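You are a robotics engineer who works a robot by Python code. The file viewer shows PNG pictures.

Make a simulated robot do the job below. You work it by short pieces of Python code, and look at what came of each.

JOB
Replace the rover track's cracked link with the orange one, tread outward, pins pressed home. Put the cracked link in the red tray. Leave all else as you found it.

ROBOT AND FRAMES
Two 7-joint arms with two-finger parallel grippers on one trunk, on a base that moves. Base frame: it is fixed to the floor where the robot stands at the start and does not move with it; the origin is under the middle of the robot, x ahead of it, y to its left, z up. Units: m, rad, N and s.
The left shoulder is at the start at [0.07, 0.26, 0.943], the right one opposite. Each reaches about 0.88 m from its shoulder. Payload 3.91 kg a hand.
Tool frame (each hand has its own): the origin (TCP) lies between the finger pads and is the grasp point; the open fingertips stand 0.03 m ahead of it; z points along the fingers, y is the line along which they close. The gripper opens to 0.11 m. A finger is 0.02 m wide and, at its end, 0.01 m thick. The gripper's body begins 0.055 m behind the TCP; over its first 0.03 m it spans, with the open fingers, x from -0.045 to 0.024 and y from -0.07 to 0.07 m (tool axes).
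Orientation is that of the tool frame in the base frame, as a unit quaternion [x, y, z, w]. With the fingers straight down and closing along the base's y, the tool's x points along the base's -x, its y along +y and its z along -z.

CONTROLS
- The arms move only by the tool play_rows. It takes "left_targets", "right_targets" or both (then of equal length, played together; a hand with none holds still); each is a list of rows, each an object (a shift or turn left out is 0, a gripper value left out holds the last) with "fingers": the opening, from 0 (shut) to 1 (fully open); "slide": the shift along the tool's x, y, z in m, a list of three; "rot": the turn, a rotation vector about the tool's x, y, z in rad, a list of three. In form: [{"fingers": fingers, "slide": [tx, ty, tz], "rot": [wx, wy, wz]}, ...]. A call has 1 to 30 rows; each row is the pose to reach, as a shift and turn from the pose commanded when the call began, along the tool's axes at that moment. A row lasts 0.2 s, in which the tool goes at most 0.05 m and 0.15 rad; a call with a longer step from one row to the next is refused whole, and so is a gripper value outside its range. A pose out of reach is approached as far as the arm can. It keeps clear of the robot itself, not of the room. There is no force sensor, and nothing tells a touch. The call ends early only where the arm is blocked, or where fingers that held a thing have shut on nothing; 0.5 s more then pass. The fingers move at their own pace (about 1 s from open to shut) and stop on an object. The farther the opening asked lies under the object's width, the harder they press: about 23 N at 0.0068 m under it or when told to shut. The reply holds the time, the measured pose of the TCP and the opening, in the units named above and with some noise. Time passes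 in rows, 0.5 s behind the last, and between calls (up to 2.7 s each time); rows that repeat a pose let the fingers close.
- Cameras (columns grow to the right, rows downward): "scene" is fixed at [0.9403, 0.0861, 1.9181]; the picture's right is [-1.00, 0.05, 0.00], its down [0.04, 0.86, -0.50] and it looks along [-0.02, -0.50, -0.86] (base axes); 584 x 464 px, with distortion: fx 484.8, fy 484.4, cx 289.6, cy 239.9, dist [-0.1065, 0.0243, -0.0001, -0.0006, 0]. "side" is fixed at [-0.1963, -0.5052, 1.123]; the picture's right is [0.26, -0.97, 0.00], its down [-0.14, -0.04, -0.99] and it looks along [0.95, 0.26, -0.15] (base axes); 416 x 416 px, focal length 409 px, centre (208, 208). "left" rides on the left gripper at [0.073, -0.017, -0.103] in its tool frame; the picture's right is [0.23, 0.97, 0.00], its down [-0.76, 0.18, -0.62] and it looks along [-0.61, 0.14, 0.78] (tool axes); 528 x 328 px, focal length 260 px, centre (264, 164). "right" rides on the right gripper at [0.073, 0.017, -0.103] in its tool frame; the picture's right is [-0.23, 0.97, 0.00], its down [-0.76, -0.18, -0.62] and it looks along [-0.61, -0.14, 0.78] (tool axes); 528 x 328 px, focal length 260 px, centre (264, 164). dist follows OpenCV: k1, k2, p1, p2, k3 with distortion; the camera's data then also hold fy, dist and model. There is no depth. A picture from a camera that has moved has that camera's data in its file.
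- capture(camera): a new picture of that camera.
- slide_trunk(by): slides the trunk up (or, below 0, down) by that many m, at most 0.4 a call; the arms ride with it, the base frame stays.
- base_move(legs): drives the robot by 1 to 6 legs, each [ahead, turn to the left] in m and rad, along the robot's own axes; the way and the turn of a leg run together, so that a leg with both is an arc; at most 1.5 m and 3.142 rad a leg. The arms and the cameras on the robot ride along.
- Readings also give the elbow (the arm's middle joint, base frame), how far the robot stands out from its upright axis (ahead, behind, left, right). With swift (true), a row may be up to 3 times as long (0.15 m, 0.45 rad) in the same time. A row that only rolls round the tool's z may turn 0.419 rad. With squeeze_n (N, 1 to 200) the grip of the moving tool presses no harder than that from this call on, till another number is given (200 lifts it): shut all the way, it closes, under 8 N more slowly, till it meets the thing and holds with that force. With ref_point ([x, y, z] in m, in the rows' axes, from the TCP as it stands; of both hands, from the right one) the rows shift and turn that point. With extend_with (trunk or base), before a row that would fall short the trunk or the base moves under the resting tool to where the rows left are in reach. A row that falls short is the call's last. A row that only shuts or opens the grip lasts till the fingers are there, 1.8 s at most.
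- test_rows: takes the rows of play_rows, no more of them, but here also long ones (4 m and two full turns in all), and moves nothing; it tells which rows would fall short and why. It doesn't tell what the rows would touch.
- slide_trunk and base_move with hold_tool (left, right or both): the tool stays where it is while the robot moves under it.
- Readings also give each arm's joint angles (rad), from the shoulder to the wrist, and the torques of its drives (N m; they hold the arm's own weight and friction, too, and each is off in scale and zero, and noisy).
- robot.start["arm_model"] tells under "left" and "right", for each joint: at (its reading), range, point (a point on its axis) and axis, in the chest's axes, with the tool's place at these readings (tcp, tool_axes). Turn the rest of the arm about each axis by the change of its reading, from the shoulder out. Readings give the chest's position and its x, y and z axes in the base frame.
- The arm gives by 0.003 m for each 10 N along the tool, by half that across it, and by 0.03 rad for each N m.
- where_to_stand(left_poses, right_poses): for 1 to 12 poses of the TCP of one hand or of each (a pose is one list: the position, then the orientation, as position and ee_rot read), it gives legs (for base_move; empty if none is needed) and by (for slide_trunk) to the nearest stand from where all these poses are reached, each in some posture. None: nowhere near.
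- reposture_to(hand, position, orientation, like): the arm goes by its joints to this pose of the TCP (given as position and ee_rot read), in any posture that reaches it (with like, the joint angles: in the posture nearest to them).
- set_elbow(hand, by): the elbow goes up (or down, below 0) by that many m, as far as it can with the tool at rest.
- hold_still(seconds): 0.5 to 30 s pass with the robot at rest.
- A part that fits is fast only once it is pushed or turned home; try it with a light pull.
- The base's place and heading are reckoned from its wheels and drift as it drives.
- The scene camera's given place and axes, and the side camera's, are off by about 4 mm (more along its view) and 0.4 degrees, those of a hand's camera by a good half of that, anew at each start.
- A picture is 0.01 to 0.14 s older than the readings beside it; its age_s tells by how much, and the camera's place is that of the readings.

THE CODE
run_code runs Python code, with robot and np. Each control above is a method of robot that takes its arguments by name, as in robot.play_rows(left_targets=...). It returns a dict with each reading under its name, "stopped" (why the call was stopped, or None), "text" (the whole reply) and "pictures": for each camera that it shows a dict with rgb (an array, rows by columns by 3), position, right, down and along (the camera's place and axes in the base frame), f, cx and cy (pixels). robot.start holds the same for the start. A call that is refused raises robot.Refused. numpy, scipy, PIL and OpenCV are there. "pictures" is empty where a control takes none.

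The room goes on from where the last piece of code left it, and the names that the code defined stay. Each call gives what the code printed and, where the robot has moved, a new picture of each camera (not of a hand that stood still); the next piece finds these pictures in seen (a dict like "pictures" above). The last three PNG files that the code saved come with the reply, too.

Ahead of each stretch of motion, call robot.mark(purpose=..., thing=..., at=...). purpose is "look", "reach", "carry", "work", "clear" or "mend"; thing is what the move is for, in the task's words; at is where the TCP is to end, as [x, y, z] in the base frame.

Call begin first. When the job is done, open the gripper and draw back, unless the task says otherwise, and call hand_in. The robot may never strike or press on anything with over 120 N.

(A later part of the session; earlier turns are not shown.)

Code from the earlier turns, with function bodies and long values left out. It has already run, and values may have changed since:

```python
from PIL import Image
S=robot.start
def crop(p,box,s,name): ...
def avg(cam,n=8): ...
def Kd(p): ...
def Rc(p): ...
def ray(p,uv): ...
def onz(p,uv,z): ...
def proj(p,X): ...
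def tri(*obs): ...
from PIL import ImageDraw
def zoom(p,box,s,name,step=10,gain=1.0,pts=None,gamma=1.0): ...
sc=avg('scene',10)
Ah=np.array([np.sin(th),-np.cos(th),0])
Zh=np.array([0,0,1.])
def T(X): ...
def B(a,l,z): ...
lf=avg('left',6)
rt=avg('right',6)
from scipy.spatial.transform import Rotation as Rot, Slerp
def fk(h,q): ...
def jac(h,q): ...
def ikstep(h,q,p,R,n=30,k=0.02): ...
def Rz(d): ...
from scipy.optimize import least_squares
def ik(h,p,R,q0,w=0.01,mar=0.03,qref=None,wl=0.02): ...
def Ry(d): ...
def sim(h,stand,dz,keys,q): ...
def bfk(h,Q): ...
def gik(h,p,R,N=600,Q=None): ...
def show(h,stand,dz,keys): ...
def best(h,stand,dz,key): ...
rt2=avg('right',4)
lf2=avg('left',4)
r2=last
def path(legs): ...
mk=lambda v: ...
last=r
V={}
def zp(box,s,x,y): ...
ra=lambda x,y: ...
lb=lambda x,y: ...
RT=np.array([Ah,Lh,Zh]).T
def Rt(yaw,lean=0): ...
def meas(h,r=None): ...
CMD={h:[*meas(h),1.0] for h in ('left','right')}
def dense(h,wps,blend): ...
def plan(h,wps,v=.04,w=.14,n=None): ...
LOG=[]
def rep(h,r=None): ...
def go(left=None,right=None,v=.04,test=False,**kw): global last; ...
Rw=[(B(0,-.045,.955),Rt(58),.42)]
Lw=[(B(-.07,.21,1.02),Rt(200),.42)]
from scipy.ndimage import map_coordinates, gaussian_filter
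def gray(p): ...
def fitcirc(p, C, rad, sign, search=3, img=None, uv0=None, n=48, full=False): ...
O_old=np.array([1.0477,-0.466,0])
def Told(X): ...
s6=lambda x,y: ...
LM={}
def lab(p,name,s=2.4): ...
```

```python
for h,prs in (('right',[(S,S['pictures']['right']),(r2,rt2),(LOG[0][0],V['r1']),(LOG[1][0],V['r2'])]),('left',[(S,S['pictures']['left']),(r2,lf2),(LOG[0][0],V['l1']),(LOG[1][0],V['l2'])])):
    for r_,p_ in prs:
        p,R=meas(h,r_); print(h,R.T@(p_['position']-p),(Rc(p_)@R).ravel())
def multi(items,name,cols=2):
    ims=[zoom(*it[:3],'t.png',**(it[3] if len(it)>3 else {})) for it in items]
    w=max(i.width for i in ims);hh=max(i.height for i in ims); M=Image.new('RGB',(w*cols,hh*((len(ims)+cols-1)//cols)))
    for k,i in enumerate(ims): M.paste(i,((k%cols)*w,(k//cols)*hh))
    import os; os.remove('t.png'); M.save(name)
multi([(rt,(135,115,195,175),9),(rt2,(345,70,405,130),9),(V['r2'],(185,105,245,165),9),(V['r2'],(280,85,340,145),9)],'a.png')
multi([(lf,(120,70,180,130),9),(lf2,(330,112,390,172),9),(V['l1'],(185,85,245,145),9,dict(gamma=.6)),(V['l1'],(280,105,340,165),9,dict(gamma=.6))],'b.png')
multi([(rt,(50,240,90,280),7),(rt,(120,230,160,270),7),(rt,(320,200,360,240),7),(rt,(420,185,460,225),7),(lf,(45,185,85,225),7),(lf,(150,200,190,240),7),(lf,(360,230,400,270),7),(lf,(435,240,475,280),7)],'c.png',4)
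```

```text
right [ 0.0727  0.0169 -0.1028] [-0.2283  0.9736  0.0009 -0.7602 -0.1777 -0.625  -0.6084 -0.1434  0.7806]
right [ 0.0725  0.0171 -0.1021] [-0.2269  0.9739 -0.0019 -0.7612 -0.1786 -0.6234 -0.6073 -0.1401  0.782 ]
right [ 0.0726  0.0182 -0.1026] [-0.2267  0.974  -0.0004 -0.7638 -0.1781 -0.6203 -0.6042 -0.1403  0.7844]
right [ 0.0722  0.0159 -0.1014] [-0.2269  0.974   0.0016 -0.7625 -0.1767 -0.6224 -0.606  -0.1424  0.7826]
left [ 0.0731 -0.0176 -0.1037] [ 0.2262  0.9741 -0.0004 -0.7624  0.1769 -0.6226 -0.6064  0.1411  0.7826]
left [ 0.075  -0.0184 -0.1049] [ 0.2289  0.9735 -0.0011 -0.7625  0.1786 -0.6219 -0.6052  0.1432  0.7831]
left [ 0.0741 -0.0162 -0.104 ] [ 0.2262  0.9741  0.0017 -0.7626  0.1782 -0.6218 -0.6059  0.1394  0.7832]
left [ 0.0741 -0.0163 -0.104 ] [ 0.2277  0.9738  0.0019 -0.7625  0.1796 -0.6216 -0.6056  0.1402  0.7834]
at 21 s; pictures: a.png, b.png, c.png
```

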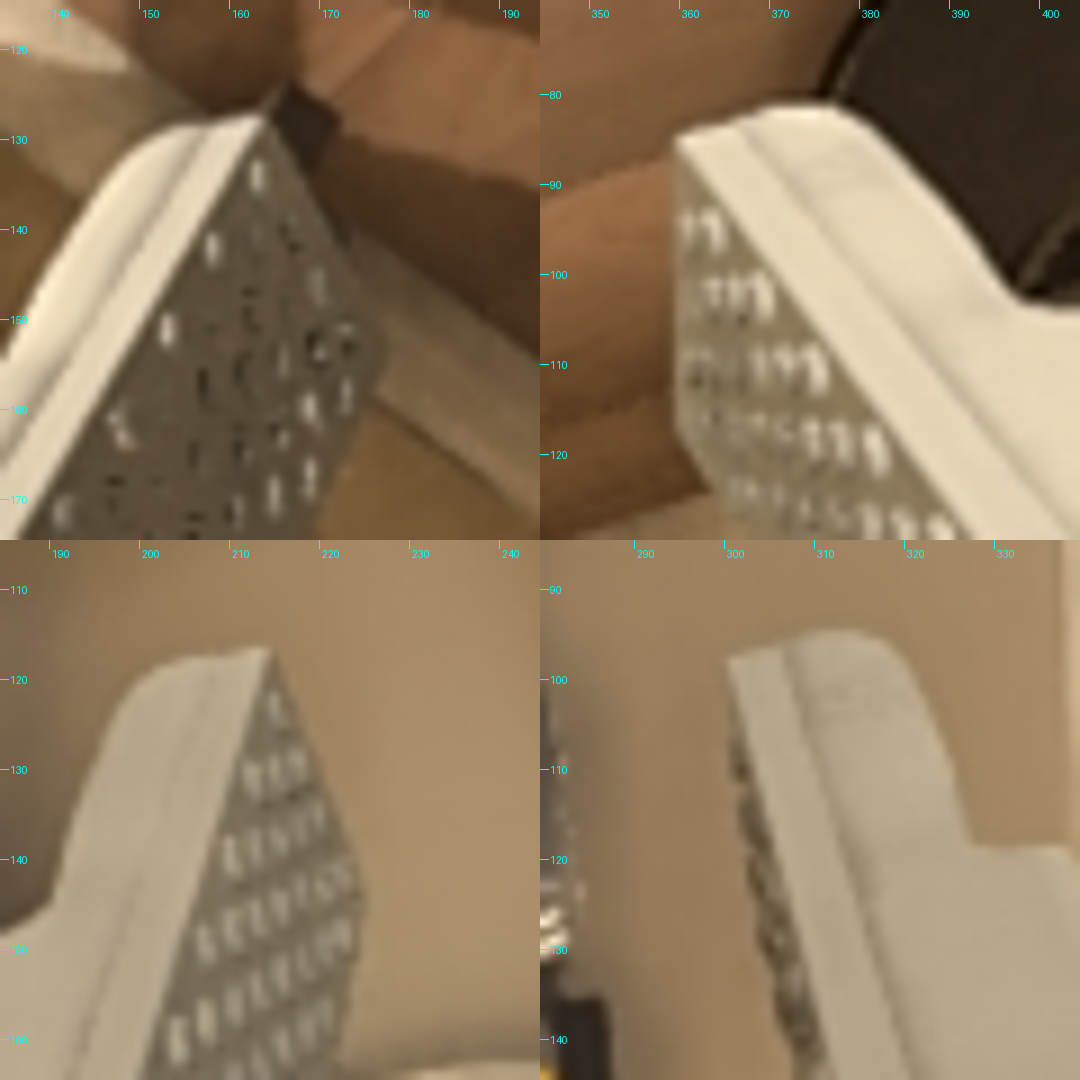

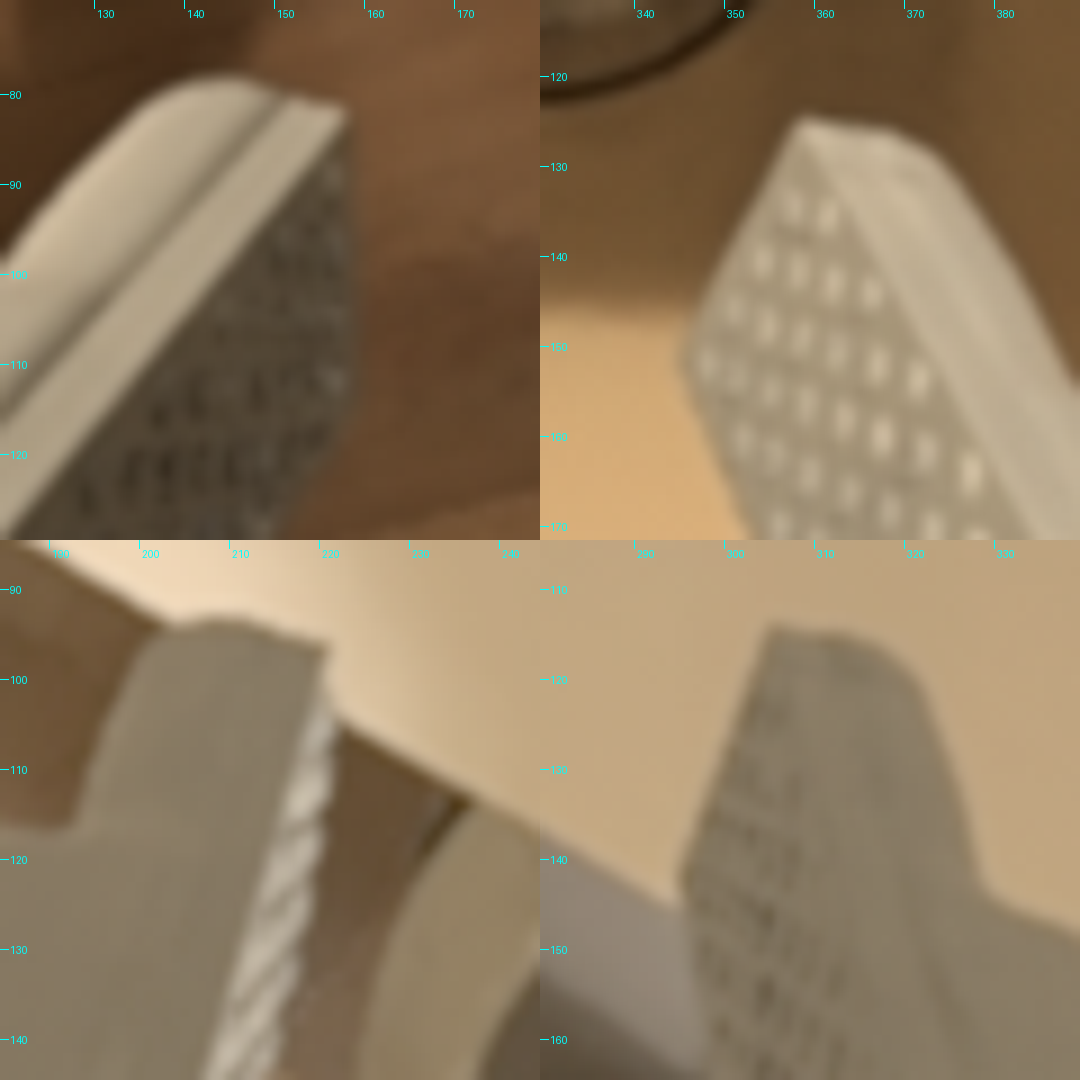

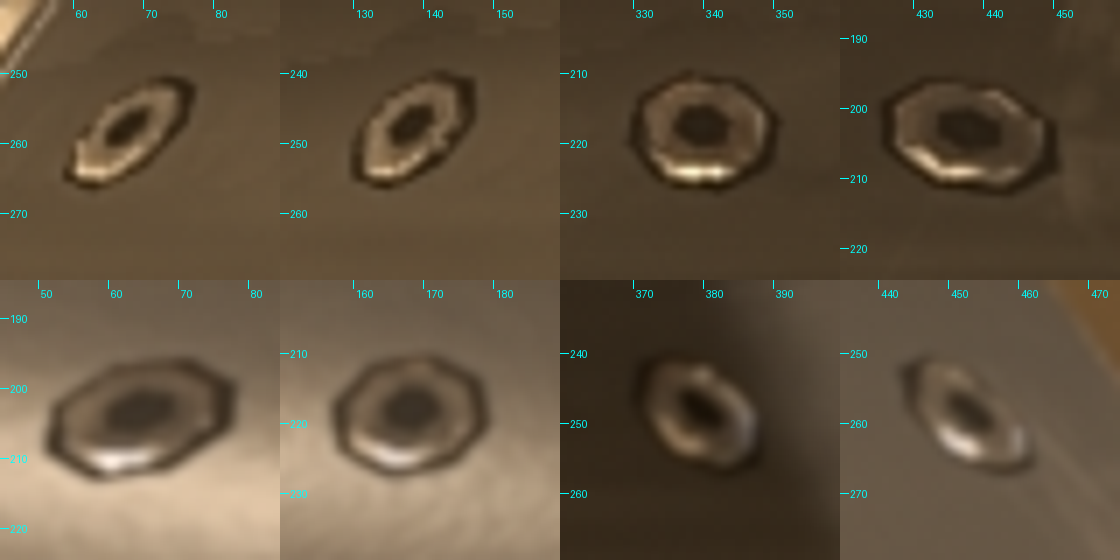

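```python
def orth(M): U,_,Vt=np.linalg.svd(M); return U@Vt
MN={'right':(np.array([.0728,.017,-.1028]),orth(np.array([[-.2273,.9738,0],[-.7622,-.1779,-.6225],[-.6062,-.1415,.7826]]))),
    'left':(np.array([.0728,-.017,-.1028]),orth(np.array([[.2273,.9738,0],[-.7622,.1779,-.6225],[-.6062,.1415,.7826]])))}
hand=lambda k:'right' if k[0]=='r' else 'left'
def toolpose(k):
    t,M=MN[hand(k)]; R=orth(Rc(V[k]).T@M); return V[k]['position']-R@t,R
# tool fixed observations: (hand, kind, side, opening, uv)
TF=[('right','near',-1,.11,(163.8,127.1)),('right','near',1,.11,(359.2,84.8)),('right','far',-1,.11,(177.6,153.5)),('right','far',1,.11,(359.3,117.3)),
    ('right','near',-1,.0473,(214.5,116.1)),('right','near',1,.0473,(300.2,97.6)),('right','far',-1,.0473,(225.2,144)),
    ('left','near',-1,.1099,(158.2,81.6)),('left','near',1,.1099,(358.4,124.2)),('left','far',-1,.1099,(159,114.8)),('left','far',1,.1099,(344.3,151.5)),
    ('left','near',-1,.0452,(221.2,95.8)),('left','near',1,.0452,(305,113.6)),('left','far',1,.0452,(294.5,142)),
    ('right','s1',-1,0,(67.5,257.8)),('right','s2',-1,0,(138.2,247.4)),('right','s2',1,0,(339.8,217.4)),('right','s1',1,0,(438,202.9)),
    ('left','s1',-1,0,(65,203.3)),('left','s2',-1,0,(168.3,218)),('left','s2',1,0,(379.7,248.1)),('left','s1',1,0,(452.8,258.4))]
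OBS={}
def addobs(k,d,s=2.4,off=(0,0)):
    for n,xy in d.items():
        c,rad,sg=LM[n]; uv,r_,e=fitcirc(V[k],B(*c),rad,sg,uv0=zp(off,s,*xy),search=2)
        OBS[k,n]=(uv,.25 if n[0] in 'WH' else .5); print(k,n,np.round(uv,1),np.round(uv-zp(off,s,*xy),1),'r %.4f e %.2f'%(r_,e))
addobs('r1',dict(R1=(628,171),R2=(544,90),R3=(429,39),R4=(329,91),R5=(317,195),R6=(381,282),R9=(595,433),WR0=(401,204),WR1=(404,140),WR2=(467,121),WR3=(522,170),WR4=(512,232),WR5=(455,247),WL0=(726,461)))
addobs('r2',dict(R1=(602,136),R6=(188,72),R7=(272,212),R8=(339,321),R9=(391,408),L1=(677,440),WR3=(472,51),WR4=(418,118),WR5=(326,89),WL1=(563,470)))
addobs('l1',dict(L3=(919,43),L2=(947,124),L1=(1002,173),R1=(1138,293),R2=(1177,327),WL3=(977,42),WL2=(1013,77),WL1=(1075,49),WR4=(1210,268),WR3=(1233,292),WR5=(1241,224)))
addobs('r0',dict(R1=(810,276),R2=(745,223),R3=(654,203),R4=(563,257),R5=(532,345),R6=(570,412),R7=(632,455),R8=(690,494),L2=(1027,460),WR2=(665,260),WR1=(605,286),WR0=(592,343),WR5=(632,371),H1=(243,140),H2=(130,61)),3.6,(170,0))
addobs('l0',dict(R1=(463,164),R2=(397,111),R3=(321,86),R4=(259,124),R5=(252,198),R6=(300,266),L1=(635,309),L2=(686,353),L3=(713,408),WR0=(310,207),WR1=(308,157),WR2=(350,140),WR3=(391,173),WR4=(390,221),WR5=(350,237),WL1=(599,384),WL2=(638,370),WL3=(669,396),WL4=(662,433),WL5=(624,445),WL0=(593,421)),4,(100,0))
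```

```text
r1 R1 [261.1  71.5] [-0.1  0.8] r 0.0040 e 0.12
r1 R2 [226.6  37.1] [0.4 0.1] r 0.0039 e 0.10
r1 R3 [178.   16.2] [-0.2  0.5] r 0.0040 e 0.08
r1 R4 [137.   37.3] [ 0.4 -0.1] r 0.0039 e 0.13
r1 R5 [132.7  81.2] [1.1 0.4] r 0.0040 e 0.07
r1 R6 [159.6 117.2] [1.3 0.2] r 0.0039 e 0.10
r1 R9 [247.7 180.2] [0.3 0.2] r 0.0040 e 0.17
r1 WR0 [167.1  85.1] [0.5 0.6] r 0.0064 e 0.09
r1 WR1 [168.   58.3] [0.2 0.4] r 0.0064 e 0.08
r1 WR2 [194.3  50.5] [0.3 0.6] r 0.0065 e 0.07
r1 WR3 [217.2  71.1] [0.2 0.8] r 0.0065 e 0.08
r1 WR4 [213.3  96.4] [0.5 0.3] r 0.0064 e 0.09
r1 WR5 [189.4 102.7] [0.3 0.3] r 0.0064 e 0.07
r1 WL0 [302.2 191.6] [0.2 0. ] r 0.0064 e 0.11
r2 R1 [250.6  56.3] [0.3 0.1] r 0.0039 e 0.08
r2 R6 [78.2 30.2] [0.4 0.7] r 0.0040 e 0.08
r2 R7 [113.5  88.6] [0.7 0.8] r 0.0039 e 0.09
r2 R8 [140.9 133.8] [0.2 0.6] r 0.0039 e 0.15
r2 R9 [162.6 169.9] [0.2 0.4] r 0.0039 e 0.12
r2 L1 [281.5 183.3] [-0.   0.4] r 0.0041 e 0.17
r2 WR3 [196.5  21.6] [0.4 0.8] r 0.0065 e 0.04
r2 WR4 [173.7  49.3] [-0.   0.6] r 0.0064 e 0.05
r2 WR5 [135.6  37.5] [0.3 0.9] r 0.0065 e 0.06
r2 WL1 [234.5 195.9] [0.4 0.6] r 0.0064 e 0.07
l1 L3 [382.9  18.1] [0.5 0.6] r 0.0041 e 0.17
l1 L2 [394.4  51.9] [0.3 0.7] r 0.0041 e 0.13
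l1 L1 [417.2  72. ] [0.2 0.4] r 0.0039 e 0.10
l1 R1 [474. 122.] [0.4 0.4] r 0.0040 e 0.08
l1 R2 [490. 136.] [0.1 0.2] r 0.0040 e 0.19
l1 WL3 [406.7  17.5] [0.1 0.5] r 0.0063 e 0.06
l1 WL2 [421.7  32.1] [0.1 0.5] r 0.0062 e 0.10
l1 WL1 [447.4  20.3] [-0.1  0.4] r 0.0062 e 0.11
l1 WR4 [503.8 111.7] [0.1 0.5] r 0.0058 e 0.14
l1 WR3 [513.4 121.1] [ 0.1 -0. ] r 0.0058 e 0.17
l1 WR5 [516.7  93.5] [0.1 0.6] r 0.0059 e 0.18
r0 R1 [394.7  76.9] [0.2 0.7] r 0.0041 e 0.16
r0 R2 [376.7  61.8] [0.2 0.4] r 0.0042 e 0.19
r0 R3 [351.4  56.3] [0.2 0.4] r 0.0042 e 0.18
r0 R4 [326.3  71.3] [0.4 0.5] r 0.0043 e 0.20
r0 R5 [317.5  95.9] [0.3 0.6] r 0.0043 e 0.17
r0 R6 [328.  114.4] [0.2 0.4] r 0.0042 e 0.29
r0 R7 [345.2 126.2] [0.2 0.3] r 0.0041 e 0.45
r0 R8 [361.3 137.1] [0.1 0.4] r 0.0045 e 0.28
r0 L2 [454.8 127.7] [0.  0.4] r 0.0043 e 0.28
r0 WR2 [354.2  72.2] [0.  0.5] r 0.0064 e 0.10
r0 WR1 [338.   79.4] [0.4 0.4] r 0.0064 e 0.13
r0 WR0 [334.1  94.8] [0.2 0. ] r 0.0064 e 0.09
r0 WR5 [345.4 102.9] [0.4 0.3] r 0.0064 e 0.11
r0 H1 [237.1  38.6] [0.1 0.2] r 0.0030 e 0.11
r0 H2 [205.9  16.7] [0.3 0.2] r 0.0030 e 0.08
l0 R1 [215.4  41. ] [0.1 0.5] r 0.0048 e 0.30
l0 R2 [199.3  27.7] [0.6 0.4] r 0.0045 e 0.23
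l0 R3 [179.7  21.3] [-0.   0.3] r 0.0046 e 0.14
l0 R4 [164.7  31.1] [0.5 0.6] r 0.0044 e 0.39
l0 R5 [163.3  49.4] [0.8 0.4] r 0.0037 e 0.36
l0 R6 [175.  66.] [0.5 0. ] r 0.0040 e 0.30
l0 L1 [258.4  77.1] [0.1 0.4] r 0.0046 e 0.22
l0 L2 [271.1  87.8] [0.1 0.1] r 0.0044 e 0.24
l0 L3 [277.8 101.7] [0.  0.2] r 0.0040 e 0.23
l0 WR0 [177.   51.3] [0.  0.1] r 0.0055 e 0.13
l0 WR1 [176.8  39.2] [0.3 0.4] r 0.0056 e 0.09
l0 WR2 [187.2  34.9] [0.2 0.4] r 0.0056 e 0.10
l0 WR3 [197.5  43.1] [0.2 0.4] r 0.0055 e 0.09
l0 WR4 [197.3  55.1] [0.3 0.4] r 0.0055 e 0.10
l0 WR5 [187.1  59. ] [0.1 0.3] r 0.0054 e 0.14
l0 WL1 [249.2  95.6] [-0.   0.1] r 0.0053 e 0.20
l0 WL2 [259.   92.4] [-0.   0.4] r 0.0053 e 0.11
l0 WL3 [266.8  98.6] [0.1 0.1] r 0.0054 e 0.12
l0 WL4 [265.  107.9] [-0.   0.1] r 0.0055 e 0.13
l0 WL5 [255.5 111. ] [0.  0.2] r 0.0053 e 0.29
l0 WL0 [247.7 105.1] [-0.   0.3] r 0.0052 e 0.11
at 21 s; pictures: none, as the robot has not moved
```

```python
from scipy.sparse import lil_matrix
F=260.3
def cproj(mount,Xt,cc=(263.5,163.5)):
    c=(np.atleast_2d(Xt)-mount[0])@mount[1].T; return c[:,:2]/c[:,2:]*mount[2]+cc
PAIRS=[('R1','R2',.036),('R2','R3',.036),('R3','R4',.036),('R4','R5',.036),('R5','R6',.036),('R6','R7',.036),('R7','R8',.036),('R8','R9',.036),('L1','L2',.036),('L2','L3',.036),('R1','L1',.108)]
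def BA(sf=.002,verbose=True):
    global MT,VP,PT,GEO
    ks=sorted({k for k,n in OBS}); ns=sorted({n for k,n in OBS}); tp={k:toolpose(k) for k in ks}
    x0=np.r_[np.zeros(14),[.01,.03,0,.024,-.065,.047,.026,1],np.zeros(6*len(ks)),np.concatenate([B(*LM[n][0]) for n in ns])]
    byk={k:[(ns.index(n),)+OBS[k2,n] for k2,n in OBS if k2==k] for k in ks}
    byk={k:(np.array([a[0] for a in v]),np.array([a[1] for a in v]),np.array([a[2] for a in v])) for k,v in byk.items()}
    def un(x):
        M={h:(MN[h][0]+x[7*i:7*i+3],MN[h][1]@Rot.from_rotvec(x[7*i+3:7*i+6]).as_matrix(),F*(1+x[7*i+6])) for i,h in enumerate(('left','right'))}
        d=x[22:22+6*len(ks)].reshape(-1,6); dR=Rot.from_rotvec(d[:,3:]).as_matrix()
        return M,x[14:22],{k:(tp[k][0]+d[i,:3],dR[i]@tp[k][1]) for i,k in enumerate(ks)},x[22+6*len(ks):].reshape(-1,3),d
    ri=[i for i,n in enumerate(ns) if n[0] in 'RL']; wi=[i for i,n in enumerate(ns) if n[0]=='W']
    def f(x,parts=False):
        M,g,P,X,d=un(x); r=[]
        for k in ks:
            i,uv,s=byk[k]; r.append(((cproj(M[hand(k)],(X[i]-P[k][0])@P[k][1])-uv)/s[:,None]).ravel())
        t=[]
        for h,kind,sd_,op,uv in TF:
            Xt={'near':(g[0],sd_*(op/2+g[2]),g[1]),'far':(-g[0],sd_*(op/2+g[2]),g[1]),'s1':(g[3],sd_*g[5],g[4]),'s2':(g[3],sd_*g[6],g[4])}[kind]
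            t.append((cproj(M[h],np.array(Xt))[0]-uv)/{'near':.4,'far':1.}.get(kind,.25))
        pr=[x[:14]/np.tile([.003]*3+[.005]*3+[sf],2),(g-x0[14:22])/[.001,.001,.001,.002,.003,.003,.003,.01],(d/([.0006]*3+[.0015]*3)).ravel(),
            [(np.linalg.norm(X[ns.index(a)]-X[ns.index(b)])-l*g[7])/.0003 for a,b,l in PAIRS],(X[ri,2]-X[ri,2].mean())/.0002,(X[wi,2]-X[wi,2].mean())/.0001,(X.ravel()-x0[-X.size:])/.02]
        if parts: return r,t
        return np.concatenate(r+t+pr)
    s=least_squares(f,x0,x_scale=1e-3,loss='soft_l1',f_scale=2,max_nfev=30)
    MT,GEO,VP,X,d=un(s.x); PT=dict(zip(ns,X)); r,t=f(s.x,True); sig=np.sqrt(np.diag(np.linalg.inv(s.jac.T@s.jac)))
    if verbose:
        print('cost',s.cost,len(s.fun)-len(x0)); print('mount L',s.x[:7],'\nmount R',s.x[7:14],'\nsig',sig[:14],'\ngeo',GEO)
        for k,a,b in zip(ks,r,d): print(k,'rms %.2f'%np.sqrt(np.mean(a**2)),'dpos',RT.T@b[:3],'drot',RT.T@b[3:],'tcp',T(VP[k][0]))
        print('tf',np.round(np.array(t).ravel(),1))
def cam(k):
    # calibrated camera for a view
    p,R=VP[k] if k in VP else toolpose(k); t,M,f=MT[hand(k)]; A=M@R.T
    return dict(rgb=V[k]['rgb'],position=p+R@t,right=A[0],down=A[1],along=A[2],f=f,cx=263.5,cy=163.5)
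BA(); 
for n in ('R1','R2','L1','L2','WR3','WL2','H1','H2'): print(n,T(PT[n]))
BA(.02)
for n in ('R1','R2','L1','L2','WR3','WL2','H1','H2'): print(n,T(PT[n]))
```

```text
cost 607.095786119226 221
mount L [-0.0012  0.0014  0.002   0.0054  0.0054  0.0028  0.0005] 
mount R [-0.0004  0.0022  0.0004 -0.0013  0.003  -0.0052 -0.0002] 
sig [0.0004 0.0002 0.001  0.0009 0.002  0.0013 0.0017 0.0005 0.0002 0.001
 0.0011 0.0021 0.0013 0.0018] 
geo [ 0.0097  0.0293  0.0007  0.0236 -0.0643  0.0458  0.0252  1.0017]
l0 rms 0.82 dpos [-0.0006  0.0001  0.0004] drot [ 0.0015  0.0016 -0.0033] tcp [-0.1015 -0.015   1.2889]
l1 rms 24.25 dpos [-0.0012 -0.0003 -0.0004] drot [0.0015 0.0006 0.0297] tcp [-0.0699  0.2102  1.0209]
r0 rms 0.37 dpos [ 0.      0.0003 -0.0003] drot [-0.0001  0.     -0.0005] tcp [ 0.0536 -0.2289  1.1006]
r1 rms 0.45 dpos [ 0.0012 -0.0007 -0.0001] drot [-0.0002 -0.0002  0.0001] tcp [ 0.0021 -0.0438  0.9555]
r2 rms 0.92 dpos [0.0008 0.0002 0.0005] drot [ 0.0017 -0.0004 -0.003 ] tcp [ 0.001  -0.0187  0.9118]
tf [ 0.   0.5  1.2 -1.3  0.5 -0.2  0.7 -0.7  0.2  0.1 -0.6 -0.5  0.4 -0.3
  0.4  0.6  0.   2.1 -0.1  0.1 -0.   0.1  0.6 -0.8 -0.2 -0.3 -0.1 -0.3
  0.7  0.3 -0.7  0.1  0.1  0.2 -0.2 -0.2 -0.7 -0.   0.6  0.1  0.1 -0.3
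 -0.2 -0. ]
R1 [ 0.0013 -0.0457  0.8486]
R2 [ 0.001  -0.0818  0.8486]
L1 [0.0033 0.0625 0.8487]
L2 [0.0031 0.0986 0.8487]
WR3 [ 0.0278 -0.0705  0.8422]
WL2 [0.0309 0.0881 0.8421]
H1 [ 0.078  -0.2509  0.847 ]
H2 [ 0.0776 -0.2946  0.8463]
cost 606.9740784478555 221
mount L [-0.0011  0.0014  0.0019  0.0054  0.0049  0.0028  0.002 ] 
mount R [-0.0003  0.0022  0.0003 -0.0013  0.0029 -0.0052  0.0002] 
sig [0.0005 0.0002 0.0011 0.0009 0.0022 0.0013 0.0039 0.0006 0.0002 0.0011
 0.0011 0.0021 0.0014 0.0046] 
geo [ 0.0097  0.0293  0.0007  0.0236 -0.0643  0.0459  0.0252  1.0013]
l0 rms 0.83 dpos [-0.0006  0.      0.0005] drot [ 0.0013  0.0015 -0.0033] tcp [-0.1015 -0.0151  1.2889]
l1 rms 24.29 dpos [-0.0012 -0.0004 -0.0004] drot [0.0014 0.0006 0.0295] tcp [-0.0698  0.2101  1.0209]
r0 rms 0.37 dpos [-0.      0.0003 -0.0003] drot [-0.      0.0001 -0.0005] tcp [ 0.0536 -0.2289  1.1006]
r1 rms 0.45 dpos [ 0.0012 -0.0007 -0.0001] drot [-0.0002 -0.0002  0.0001] tcp [ 0.0021 -0.0438  0.9555]
r2 rms 0.90 dpos [0.0008 0.0003 0.0004] drot [ 0.0017 -0.0003 -0.0031] tcp [ 0.001  -0.0187  0.9117]
tf [ 0.1  0.4  1.1 -1.3  0.6 -0.2  0.6 -0.7  0.2  0.1 -0.6 -0.5  0.4 -0.3
  0.3  0.6  0.1  2.1 -0.1  0.1 -0.   0.1  0.5 -0.8 -0.2 -0.3 -0.1 -0.3
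  0.7  0.3 -0.7  0.1  0.1  0.2 -0.2 -0.2 -0.6 -0.   0.6  0.   0.  -0.3
 -0.1 -0. ]
R1 [ 0.0013 -0.0457  0.8487]
R2 [ 0.0009 -0.0817  0.8487]
L1 [0.0033 0.0625 0.8487]
L2 [0.0031 0.0986 0.8487]
WR3 [ 0.0278 -0.0705  0.8422]
WL2 [0.0308 0.088  0.842 ]
H1 [ 0.078  -0.2509  0.847 ]
H2 [ 0.0775 -0.2946  0.8463]
at 21 s; pictures: none, as the robot has not moved
```

```python
a,b,c=OBS.pop(('l1','WR4')),OBS.pop(('l1','WR3')),OBS.pop(('l1','WR5'))
OBS['l1','WR3']=a;OBS['l1','WR2']=b;OBS['l1','WR4']=c
BA()
for n in ('R1','R2','L1','L2','WR3','WL2','H1','H2'): print(n,T(PT[n]))
for n in PT: LM[n]=(T(PT[n]),)+LM[n][1:]
from scipy.spatial import ConvexHull
def yellow(p):
    a=p['rgb'].astype(float); return (a[...,0]+a[...,1])/2-a[...,2]
def cylout(p,C,rad,hh,ax=Zh,fil=.001):
    e1=np.cross(ax,Ah);e1/=np.linalg.norm(e1);e2=np.cross(ax,e1)
    a=np.linspace(0,2*np.pi,72,endpoint=False); D=np.outer(np.cos(a),e1)+np.outer(np.sin(a),e2)
    u=proj(p,np.vstack([C+rad*D,C+rad*D+ax*(hh-fil),C+(rad-.3*fil)*D+ax*(hh-.3*fil),C+(rad-fil)*D+ax*hh])); return u,ConvexHull(u)
def headedge(p,C,rad=.0072,hh=.016,search=3):
    u,H=cylout(p,C,rad,hh); P=u[H.vertices]; P=np.vstack([P,P[:1]]); s=np.r_[0,np.cumsum(np.linalg.norm(np.diff(P,axis=0),axis=1))]
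    t=np.linspace(0,s[-1],60,endpoint=False); q=np.c_[np.interp(t,s,P[:,0]),np.interp(t,s,P[:,1])]
    tt=np.roll(q,-1,0)-np.roll(q,1,0); nn=np.c_[tt[:,1],-tt[:,0]]; nn/=np.linalg.norm(nn,axis=1)[:,None]
    g=yellow(p); ss=np.arange(-search,search+.01,.1); Q=q[:,None]+nn[:,None]*ss[None,:,None]
    f=lambda q:map_coordinates(g,[q[...,1],q[...,0]],order=3,mode='nearest')
    d=f(Q-.7*nn[:,None])-f(Q+.7*nn[:,None]); return Q[np.arange(60),d.argmax(1)]
def sdist(H,E): return (E@H.equations[:,:2].T+H.equations[:,2]).max(1)
PR=PT['R1']+(PT['L1']-PT['R1'])/3; PL_=PT['R1']+(PT['L1']-PT['R1'])*2/3
print('pred',T(PR),T(PL_))
ed={}
for nm,C,ks in (('R',PR,['r1','r2','l1']),('L',PL_,['r2','l1'])):
    x=np.r_[C-[0,0,.001],.0072,.016]
    for it in range(2):
        E={k:headedge(cam(k),x[:3],x[3],x[4]) for k in ks}
        s=least_squares(lambda x:np.concatenate([sdist(cylout(cam(k),x[:3],x[3],x[4])[1],E[k]) for k in ks]),x,x_scale=1e-3,loss='soft_l1',f_scale=.3); x=s.x
    print(nm,T(x[:3]),x[3:],np.std(s.fun)); ed[nm]=E
zoom(V['r2'],(230,85,310,185),10,'a.png',pts=np.vstack([ed['R']['r2'],ed['L']['r2']]))
```

```text
cost 18.77473470070021 221
mount L [-0.0012  0.0016  0.0014  0.0043  0.0021  0.0011  0.002 ] 
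mount R [-0.0004  0.0019 -0.0002  0.     -0.0004 -0.0029 -0.0004] 
sig [0.0004 0.0002 0.001  0.0008 0.0018 0.0011 0.0019 0.0004 0.0002 0.001
 0.001  0.0019 0.0012 0.0018] 
geo [ 0.0098  0.0295  0.0008  0.0237 -0.0647  0.0457  0.0251  0.9993]
l0 rms 0.39 dpos [-0.0005  0.0003 -0.    ] drot [0.0009 0.0013 0.0001] tcp [-0.1014 -0.0148  1.2884]
l1 rms 0.19 dpos [-0.0004  0.     -0.0005] drot [ 0.0012  0.0007 -0.0007] tcp [-0.069   0.2106  1.0208]
r0 rms 0.22 dpos [0.0004 0.0003 0.    ] drot [ 0.0001 -0.0007 -0.0002] tcp [ 0.054  -0.2289  1.1008]
r1 rms 0.14 dpos [ 0.0008 -0.0009  0.0001] drot [-0.0005 -0.0004  0.0001] tcp [ 0.0017 -0.044   0.9557]
r2 rms 0.24 dpos [-0.0001  0.      0.0006] drot [ 0.0002 -0.0001 -0.0004] tcp [ 0.0001 -0.0189  0.9118]
tf [ 0.2  0.2  0.8 -0.7  0.6 -0.2  0.4 -0.4  0.1  0.1 -0.3 -0.3  0.3 -0.1
  0.6  0.9  0.   1.7  0.   0.3 -0.   0.1  0.1 -0.9  0.  -0.5 -0.  -0.2
  0.1  0.  -0.3 -0.2  0.5  0.2 -0.5  0.1 -0.4  0.2  0.2  0.1 -0.4 -0.5
  0.4 -0.1]
R1 [-0.     -0.0466  0.8495]
R2 [-0.0004 -0.0825  0.8495]
L1 [0.0009 0.0613 0.8495]
L2 [0.0011 0.0974 0.8495]
WR3 [ 0.0271 -0.0711  0.8423]
WL2 [0.0283 0.0859 0.8423]
H1 [ 0.0777 -0.2514  0.8469]
H2 [ 0.0774 -0.2952  0.8463]
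pred [ 0.0003 -0.0106  0.8495] [0.0006 0.0253 0.8495]
R [ 0.0003 -0.0109  0.8491] [0.0073 0.016 ] 0.23976003299916576
L [0.0006 0.0251 0.8493] [0.0073 0.0158] 0.31492946329458277
at 21 s; pictures: a.png
```

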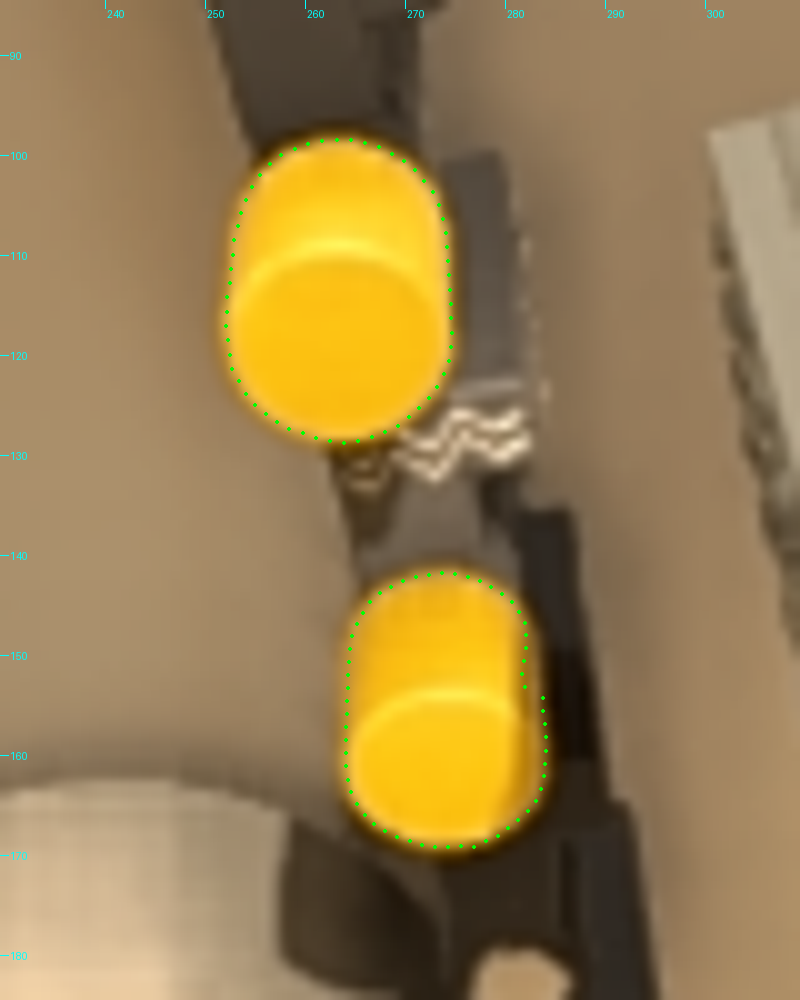

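```python
robot.mark(purpose='reach',thing='right track pin',at=list(B(-.0008,-.011,.8805)))
go(right=[(B(-.0008,-.011,.8805),Rt(89.6),.25)],v=.015)
V['r3']=avg('right',8); V['l3']=avg('left',8)
def fithead(k,C,fixz=False,rad=.0073,hh=.016):
    p=cam(k); x=np.array(C,float)
    for it in range(2):
        E=headedge(p,x,rad,hh)
        s=least_squares(lambda y:np.r_[sdist(cylout(p,y,rad,hh)[1],E),(y[2]-C[2])*(1e5 if fixz else 10)],x,x_scale=1e-3,loss='soft_l1',f_scale=.3); x=s.x
    return x,E
def intool(k,X):
    p,R=VP[k] if k in VP else toolpose(k); return (np.array(X)-p)@R
x,E=fithead('r3',B(.0003,-.0108,.8492),True); print(T(x),'in tool',intool('r3',x),T(toolpose('r3')[0]))
zoom(V['r3'],(190,30,340,200),6,'a.png',pts=np.vstack([E,proj(cam('r3'),list(PT.values()))]))
```

```text
right t 22.0 T [ 0.0015 -0.0106  0.8811] cmd [-0.0008 -0.011   0.8805] ypr [89.55  0.14 -0.08] open 0.0274 
   q [1.899, -0.021, -2.251, 1.501, -0.904, 0.372, 2.011] tau [23.87, 2.55, 6.8, -2.79, 0.04, -0.07, 0.01] elb [-0.02  -0.22   1.266]
[-0.0008 -0.0112  0.8492] in tool [0.0009 0.001  0.0313] [ 0.0002 -0.0102  0.8805]
at 22 s; pictures: scene, right, side, a.png
```

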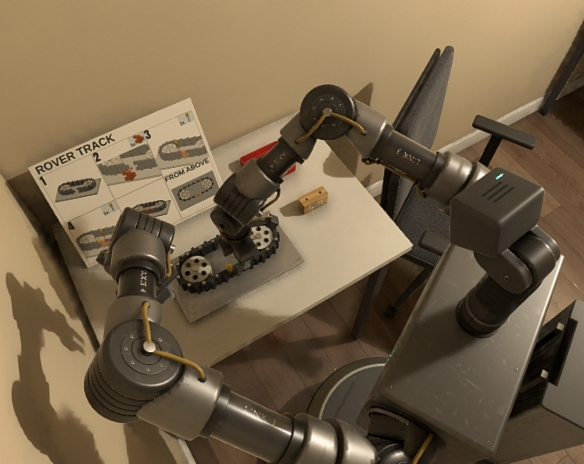

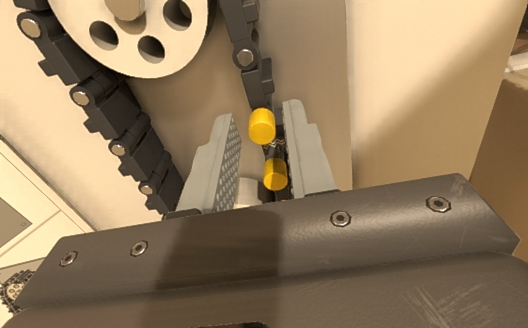

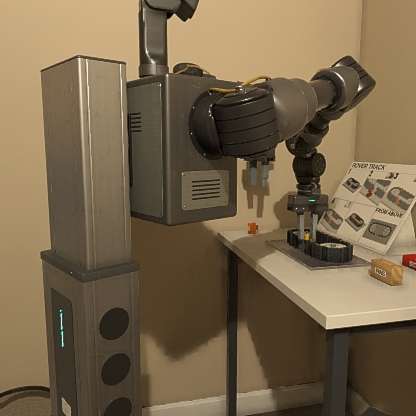

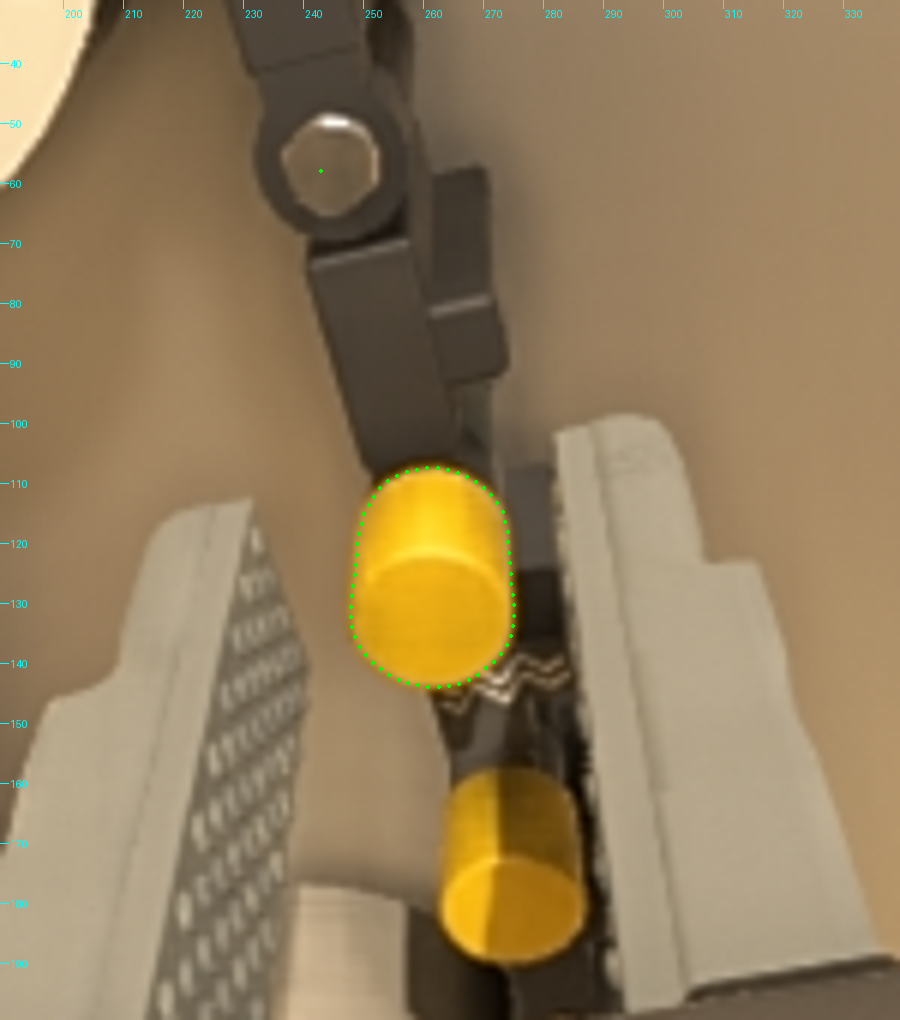

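```python
def rows(h,poses,**kw):
    # poses: list of (p or None, R or None, fingers or None), one row each
    global last
    p0,R0_,f=CMD[h]; p,R=p0,R0_; out=[]
    for a,b,c in poses:
        p=p if a is None else np.array(a); R=R if b is None else b; f=f if c is None else c
        out.append({'fingers':float(f),'slide':(R0_.T@(p-p0)).tolist(),'rot':Rot.from_matrix(R0_.T@R).as_rotvec().tolist()})
    r=robot.play_rows(**{h+'_targets':out},**kw); last=r; CMD[h]=[p,R,f]
    LOG.append(({k:x for k,x in r.items() if k!='pictures'},{h:list(CMD[h]) for h in CMD}))
    if r['stopped']: print('STOPPED',r['stopped'],r['text'])
    rep(h); return r
rows('right',[(B(-.0018,-.0118,.8803),None,.2),(None,None,0)])
V['r4']=avg('right',8); V['l4']=avg('left',8)
x,E=fithead('r4',B(.0003,-.0108,.8492),True); print(T(x),'in tool',intool('r4',x),T(toolpose('r4')[0]))
zoom(V['r4'],(190,30,340,200),6,'a.png',pts=np.vstack([E,proj(cam('r4'),list(PT.values()))]))
```

```text
right t 22.7 T [ 0.0015 -0.0111  0.881 ] cmd [-0.0018 -0.0118  0.8803] ypr [89.55  0.14 -0.08] open 0.0137 
   q [1.899, -0.019, -2.251, 1.506, -0.904, 0.368, 2.012] tau [24.23, 3.5, 6.75, -2.65, -0.04, -0.03, -0.03] elb [-0.022 -0.221  1.264]
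[ 0.     -0.0119  0.8492] in tool [0.0009 0.0002 0.03  ] [ 0.0002 -0.011   0.8792]
at 23 s; pictures: scene, right, side, a.png
```

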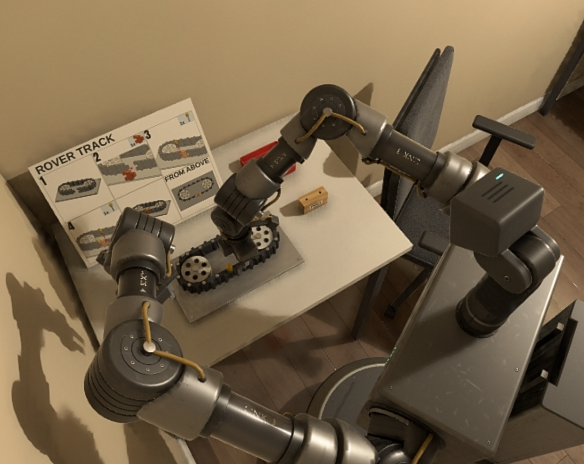

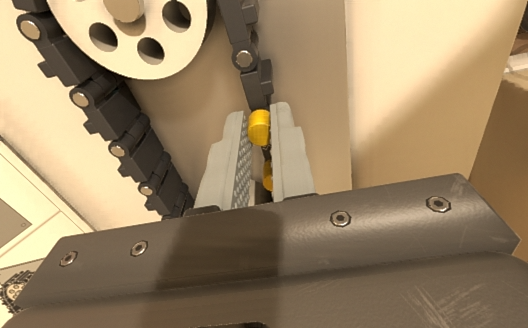

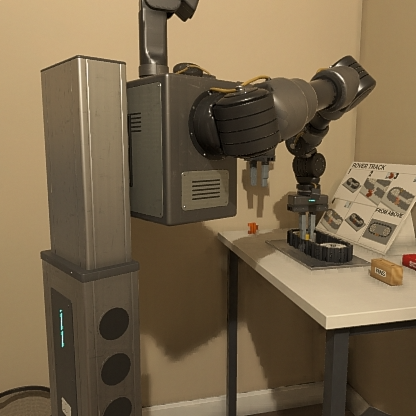

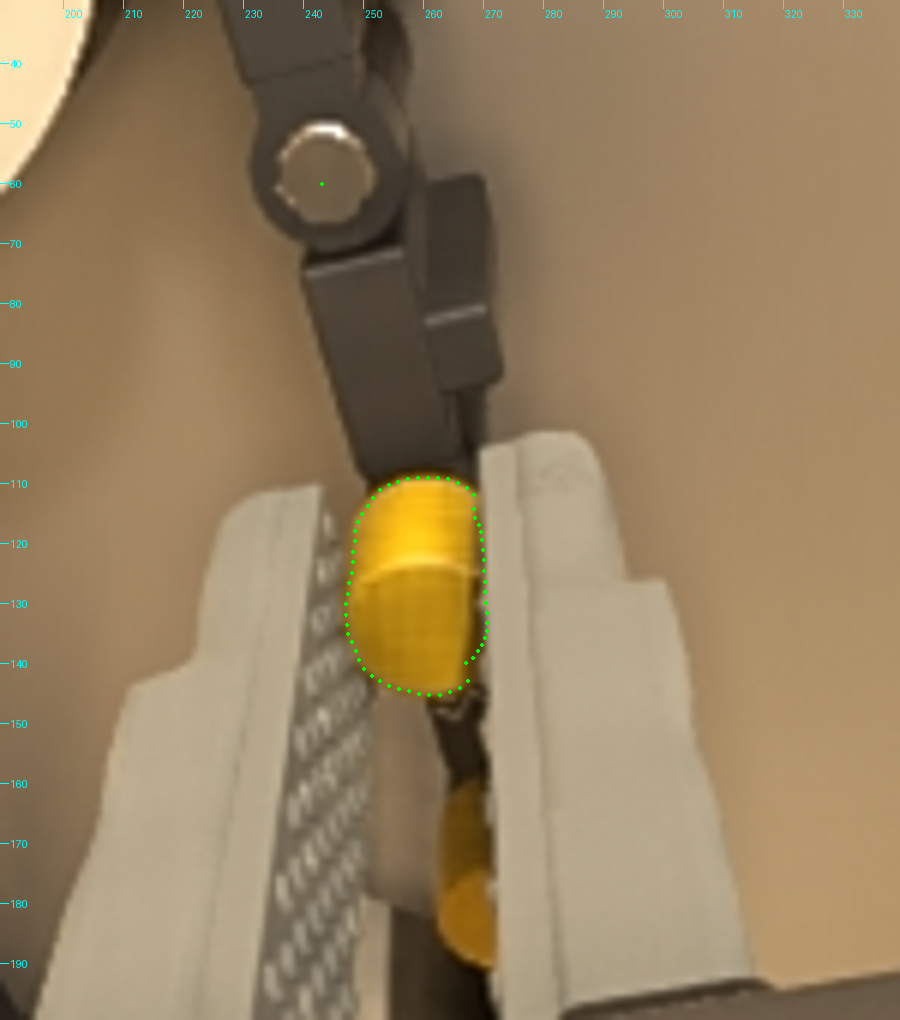

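```python
GR=CMD['right'][0].copy()
robot.mark(purpose='work',thing='right track pin',at=list(GR+[0,0,.05]))
rows('right',[(GR+[0,0,d],None,None) for d in (.002,.005,.009,.014,.021,.03,.04,.05)])
V['r5']=avg('right',8); V['l5']=avg('left',8)
zoom(V['r5'],(190,10,340,180),6,'a.png',gamma=.8); zoom(V['l5'],(400,60,528,200),7,'b.png',gamma=.8)
```

```text
STOPPED stopped in row 7 (right hand): the held thing left the tool; the commanded pose is now the measured one t: 24.4
left_position: [1.1828, -0.3095, 1.0204]
left_ee_rot: [0.936, -0.351, -0.002, 0.001]
left_opening: 0.0452
left_joint angles: [2.093, 0.265, -2.142, 1.482, -1.196, 0.538, -0.518]
left_joint torques: [32.74, 0.65, 4.52, -4.2, 0.13, -0.08, 0.09]
left_elbow: [1.1181, -0.0776, 1.3342]
right_position: [1.0227, -0.4776, 0.9151]
right_ee_rot: [-0.245, 0.969, 0.0, 0.0]
right_opening: 0.0
right_joint angles: [1.96, -0.007, -2.213, 1.527, -0.942, 0.415, 2.016]
right_joint torques: [24.09, 2.6, 7.04, -2.8, -0.07, 0.04, 0.01]
right_elbow: [0.8204, -0.5593, 1.2879]
right joints allow a turn about the tool's z of: [1.222, -5.236]
trunk travel left (down, up): [-0.673, 0.267]
robot x, y, heading: [0.5992, -0.1312, -0.596]
stands out: [0.687, 0.284, 0.414, 0.329]
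chest position: [0.5981, -0.1282, 1.1625]
chest axes: [[0.8273, -0.5617, 0.0], [0.5617, 0.8273, -0.0001], [0.0, 0.0001, 1.0]]
stopped in row 7 (right hand): the held thing left the tool; the commanded pose is now the measured one
right t 24.4 T [-0.001  -0.0115  0.9151] cmd [-0.0018 -0.0118  0.9303] ypr [89.33  0.    0.  ] open 0.0 
   q [1.96, -0.007, -2.213, 1.527, -0.942, 0.415, 2.016] tau [24.09, 2.6, 7.04, -2.8, -0.07, 0.04, 0.01] elb [-0.028 -0.228  1.288]
at 24 s; pictures: scene, right, side, a.png, b.png
```

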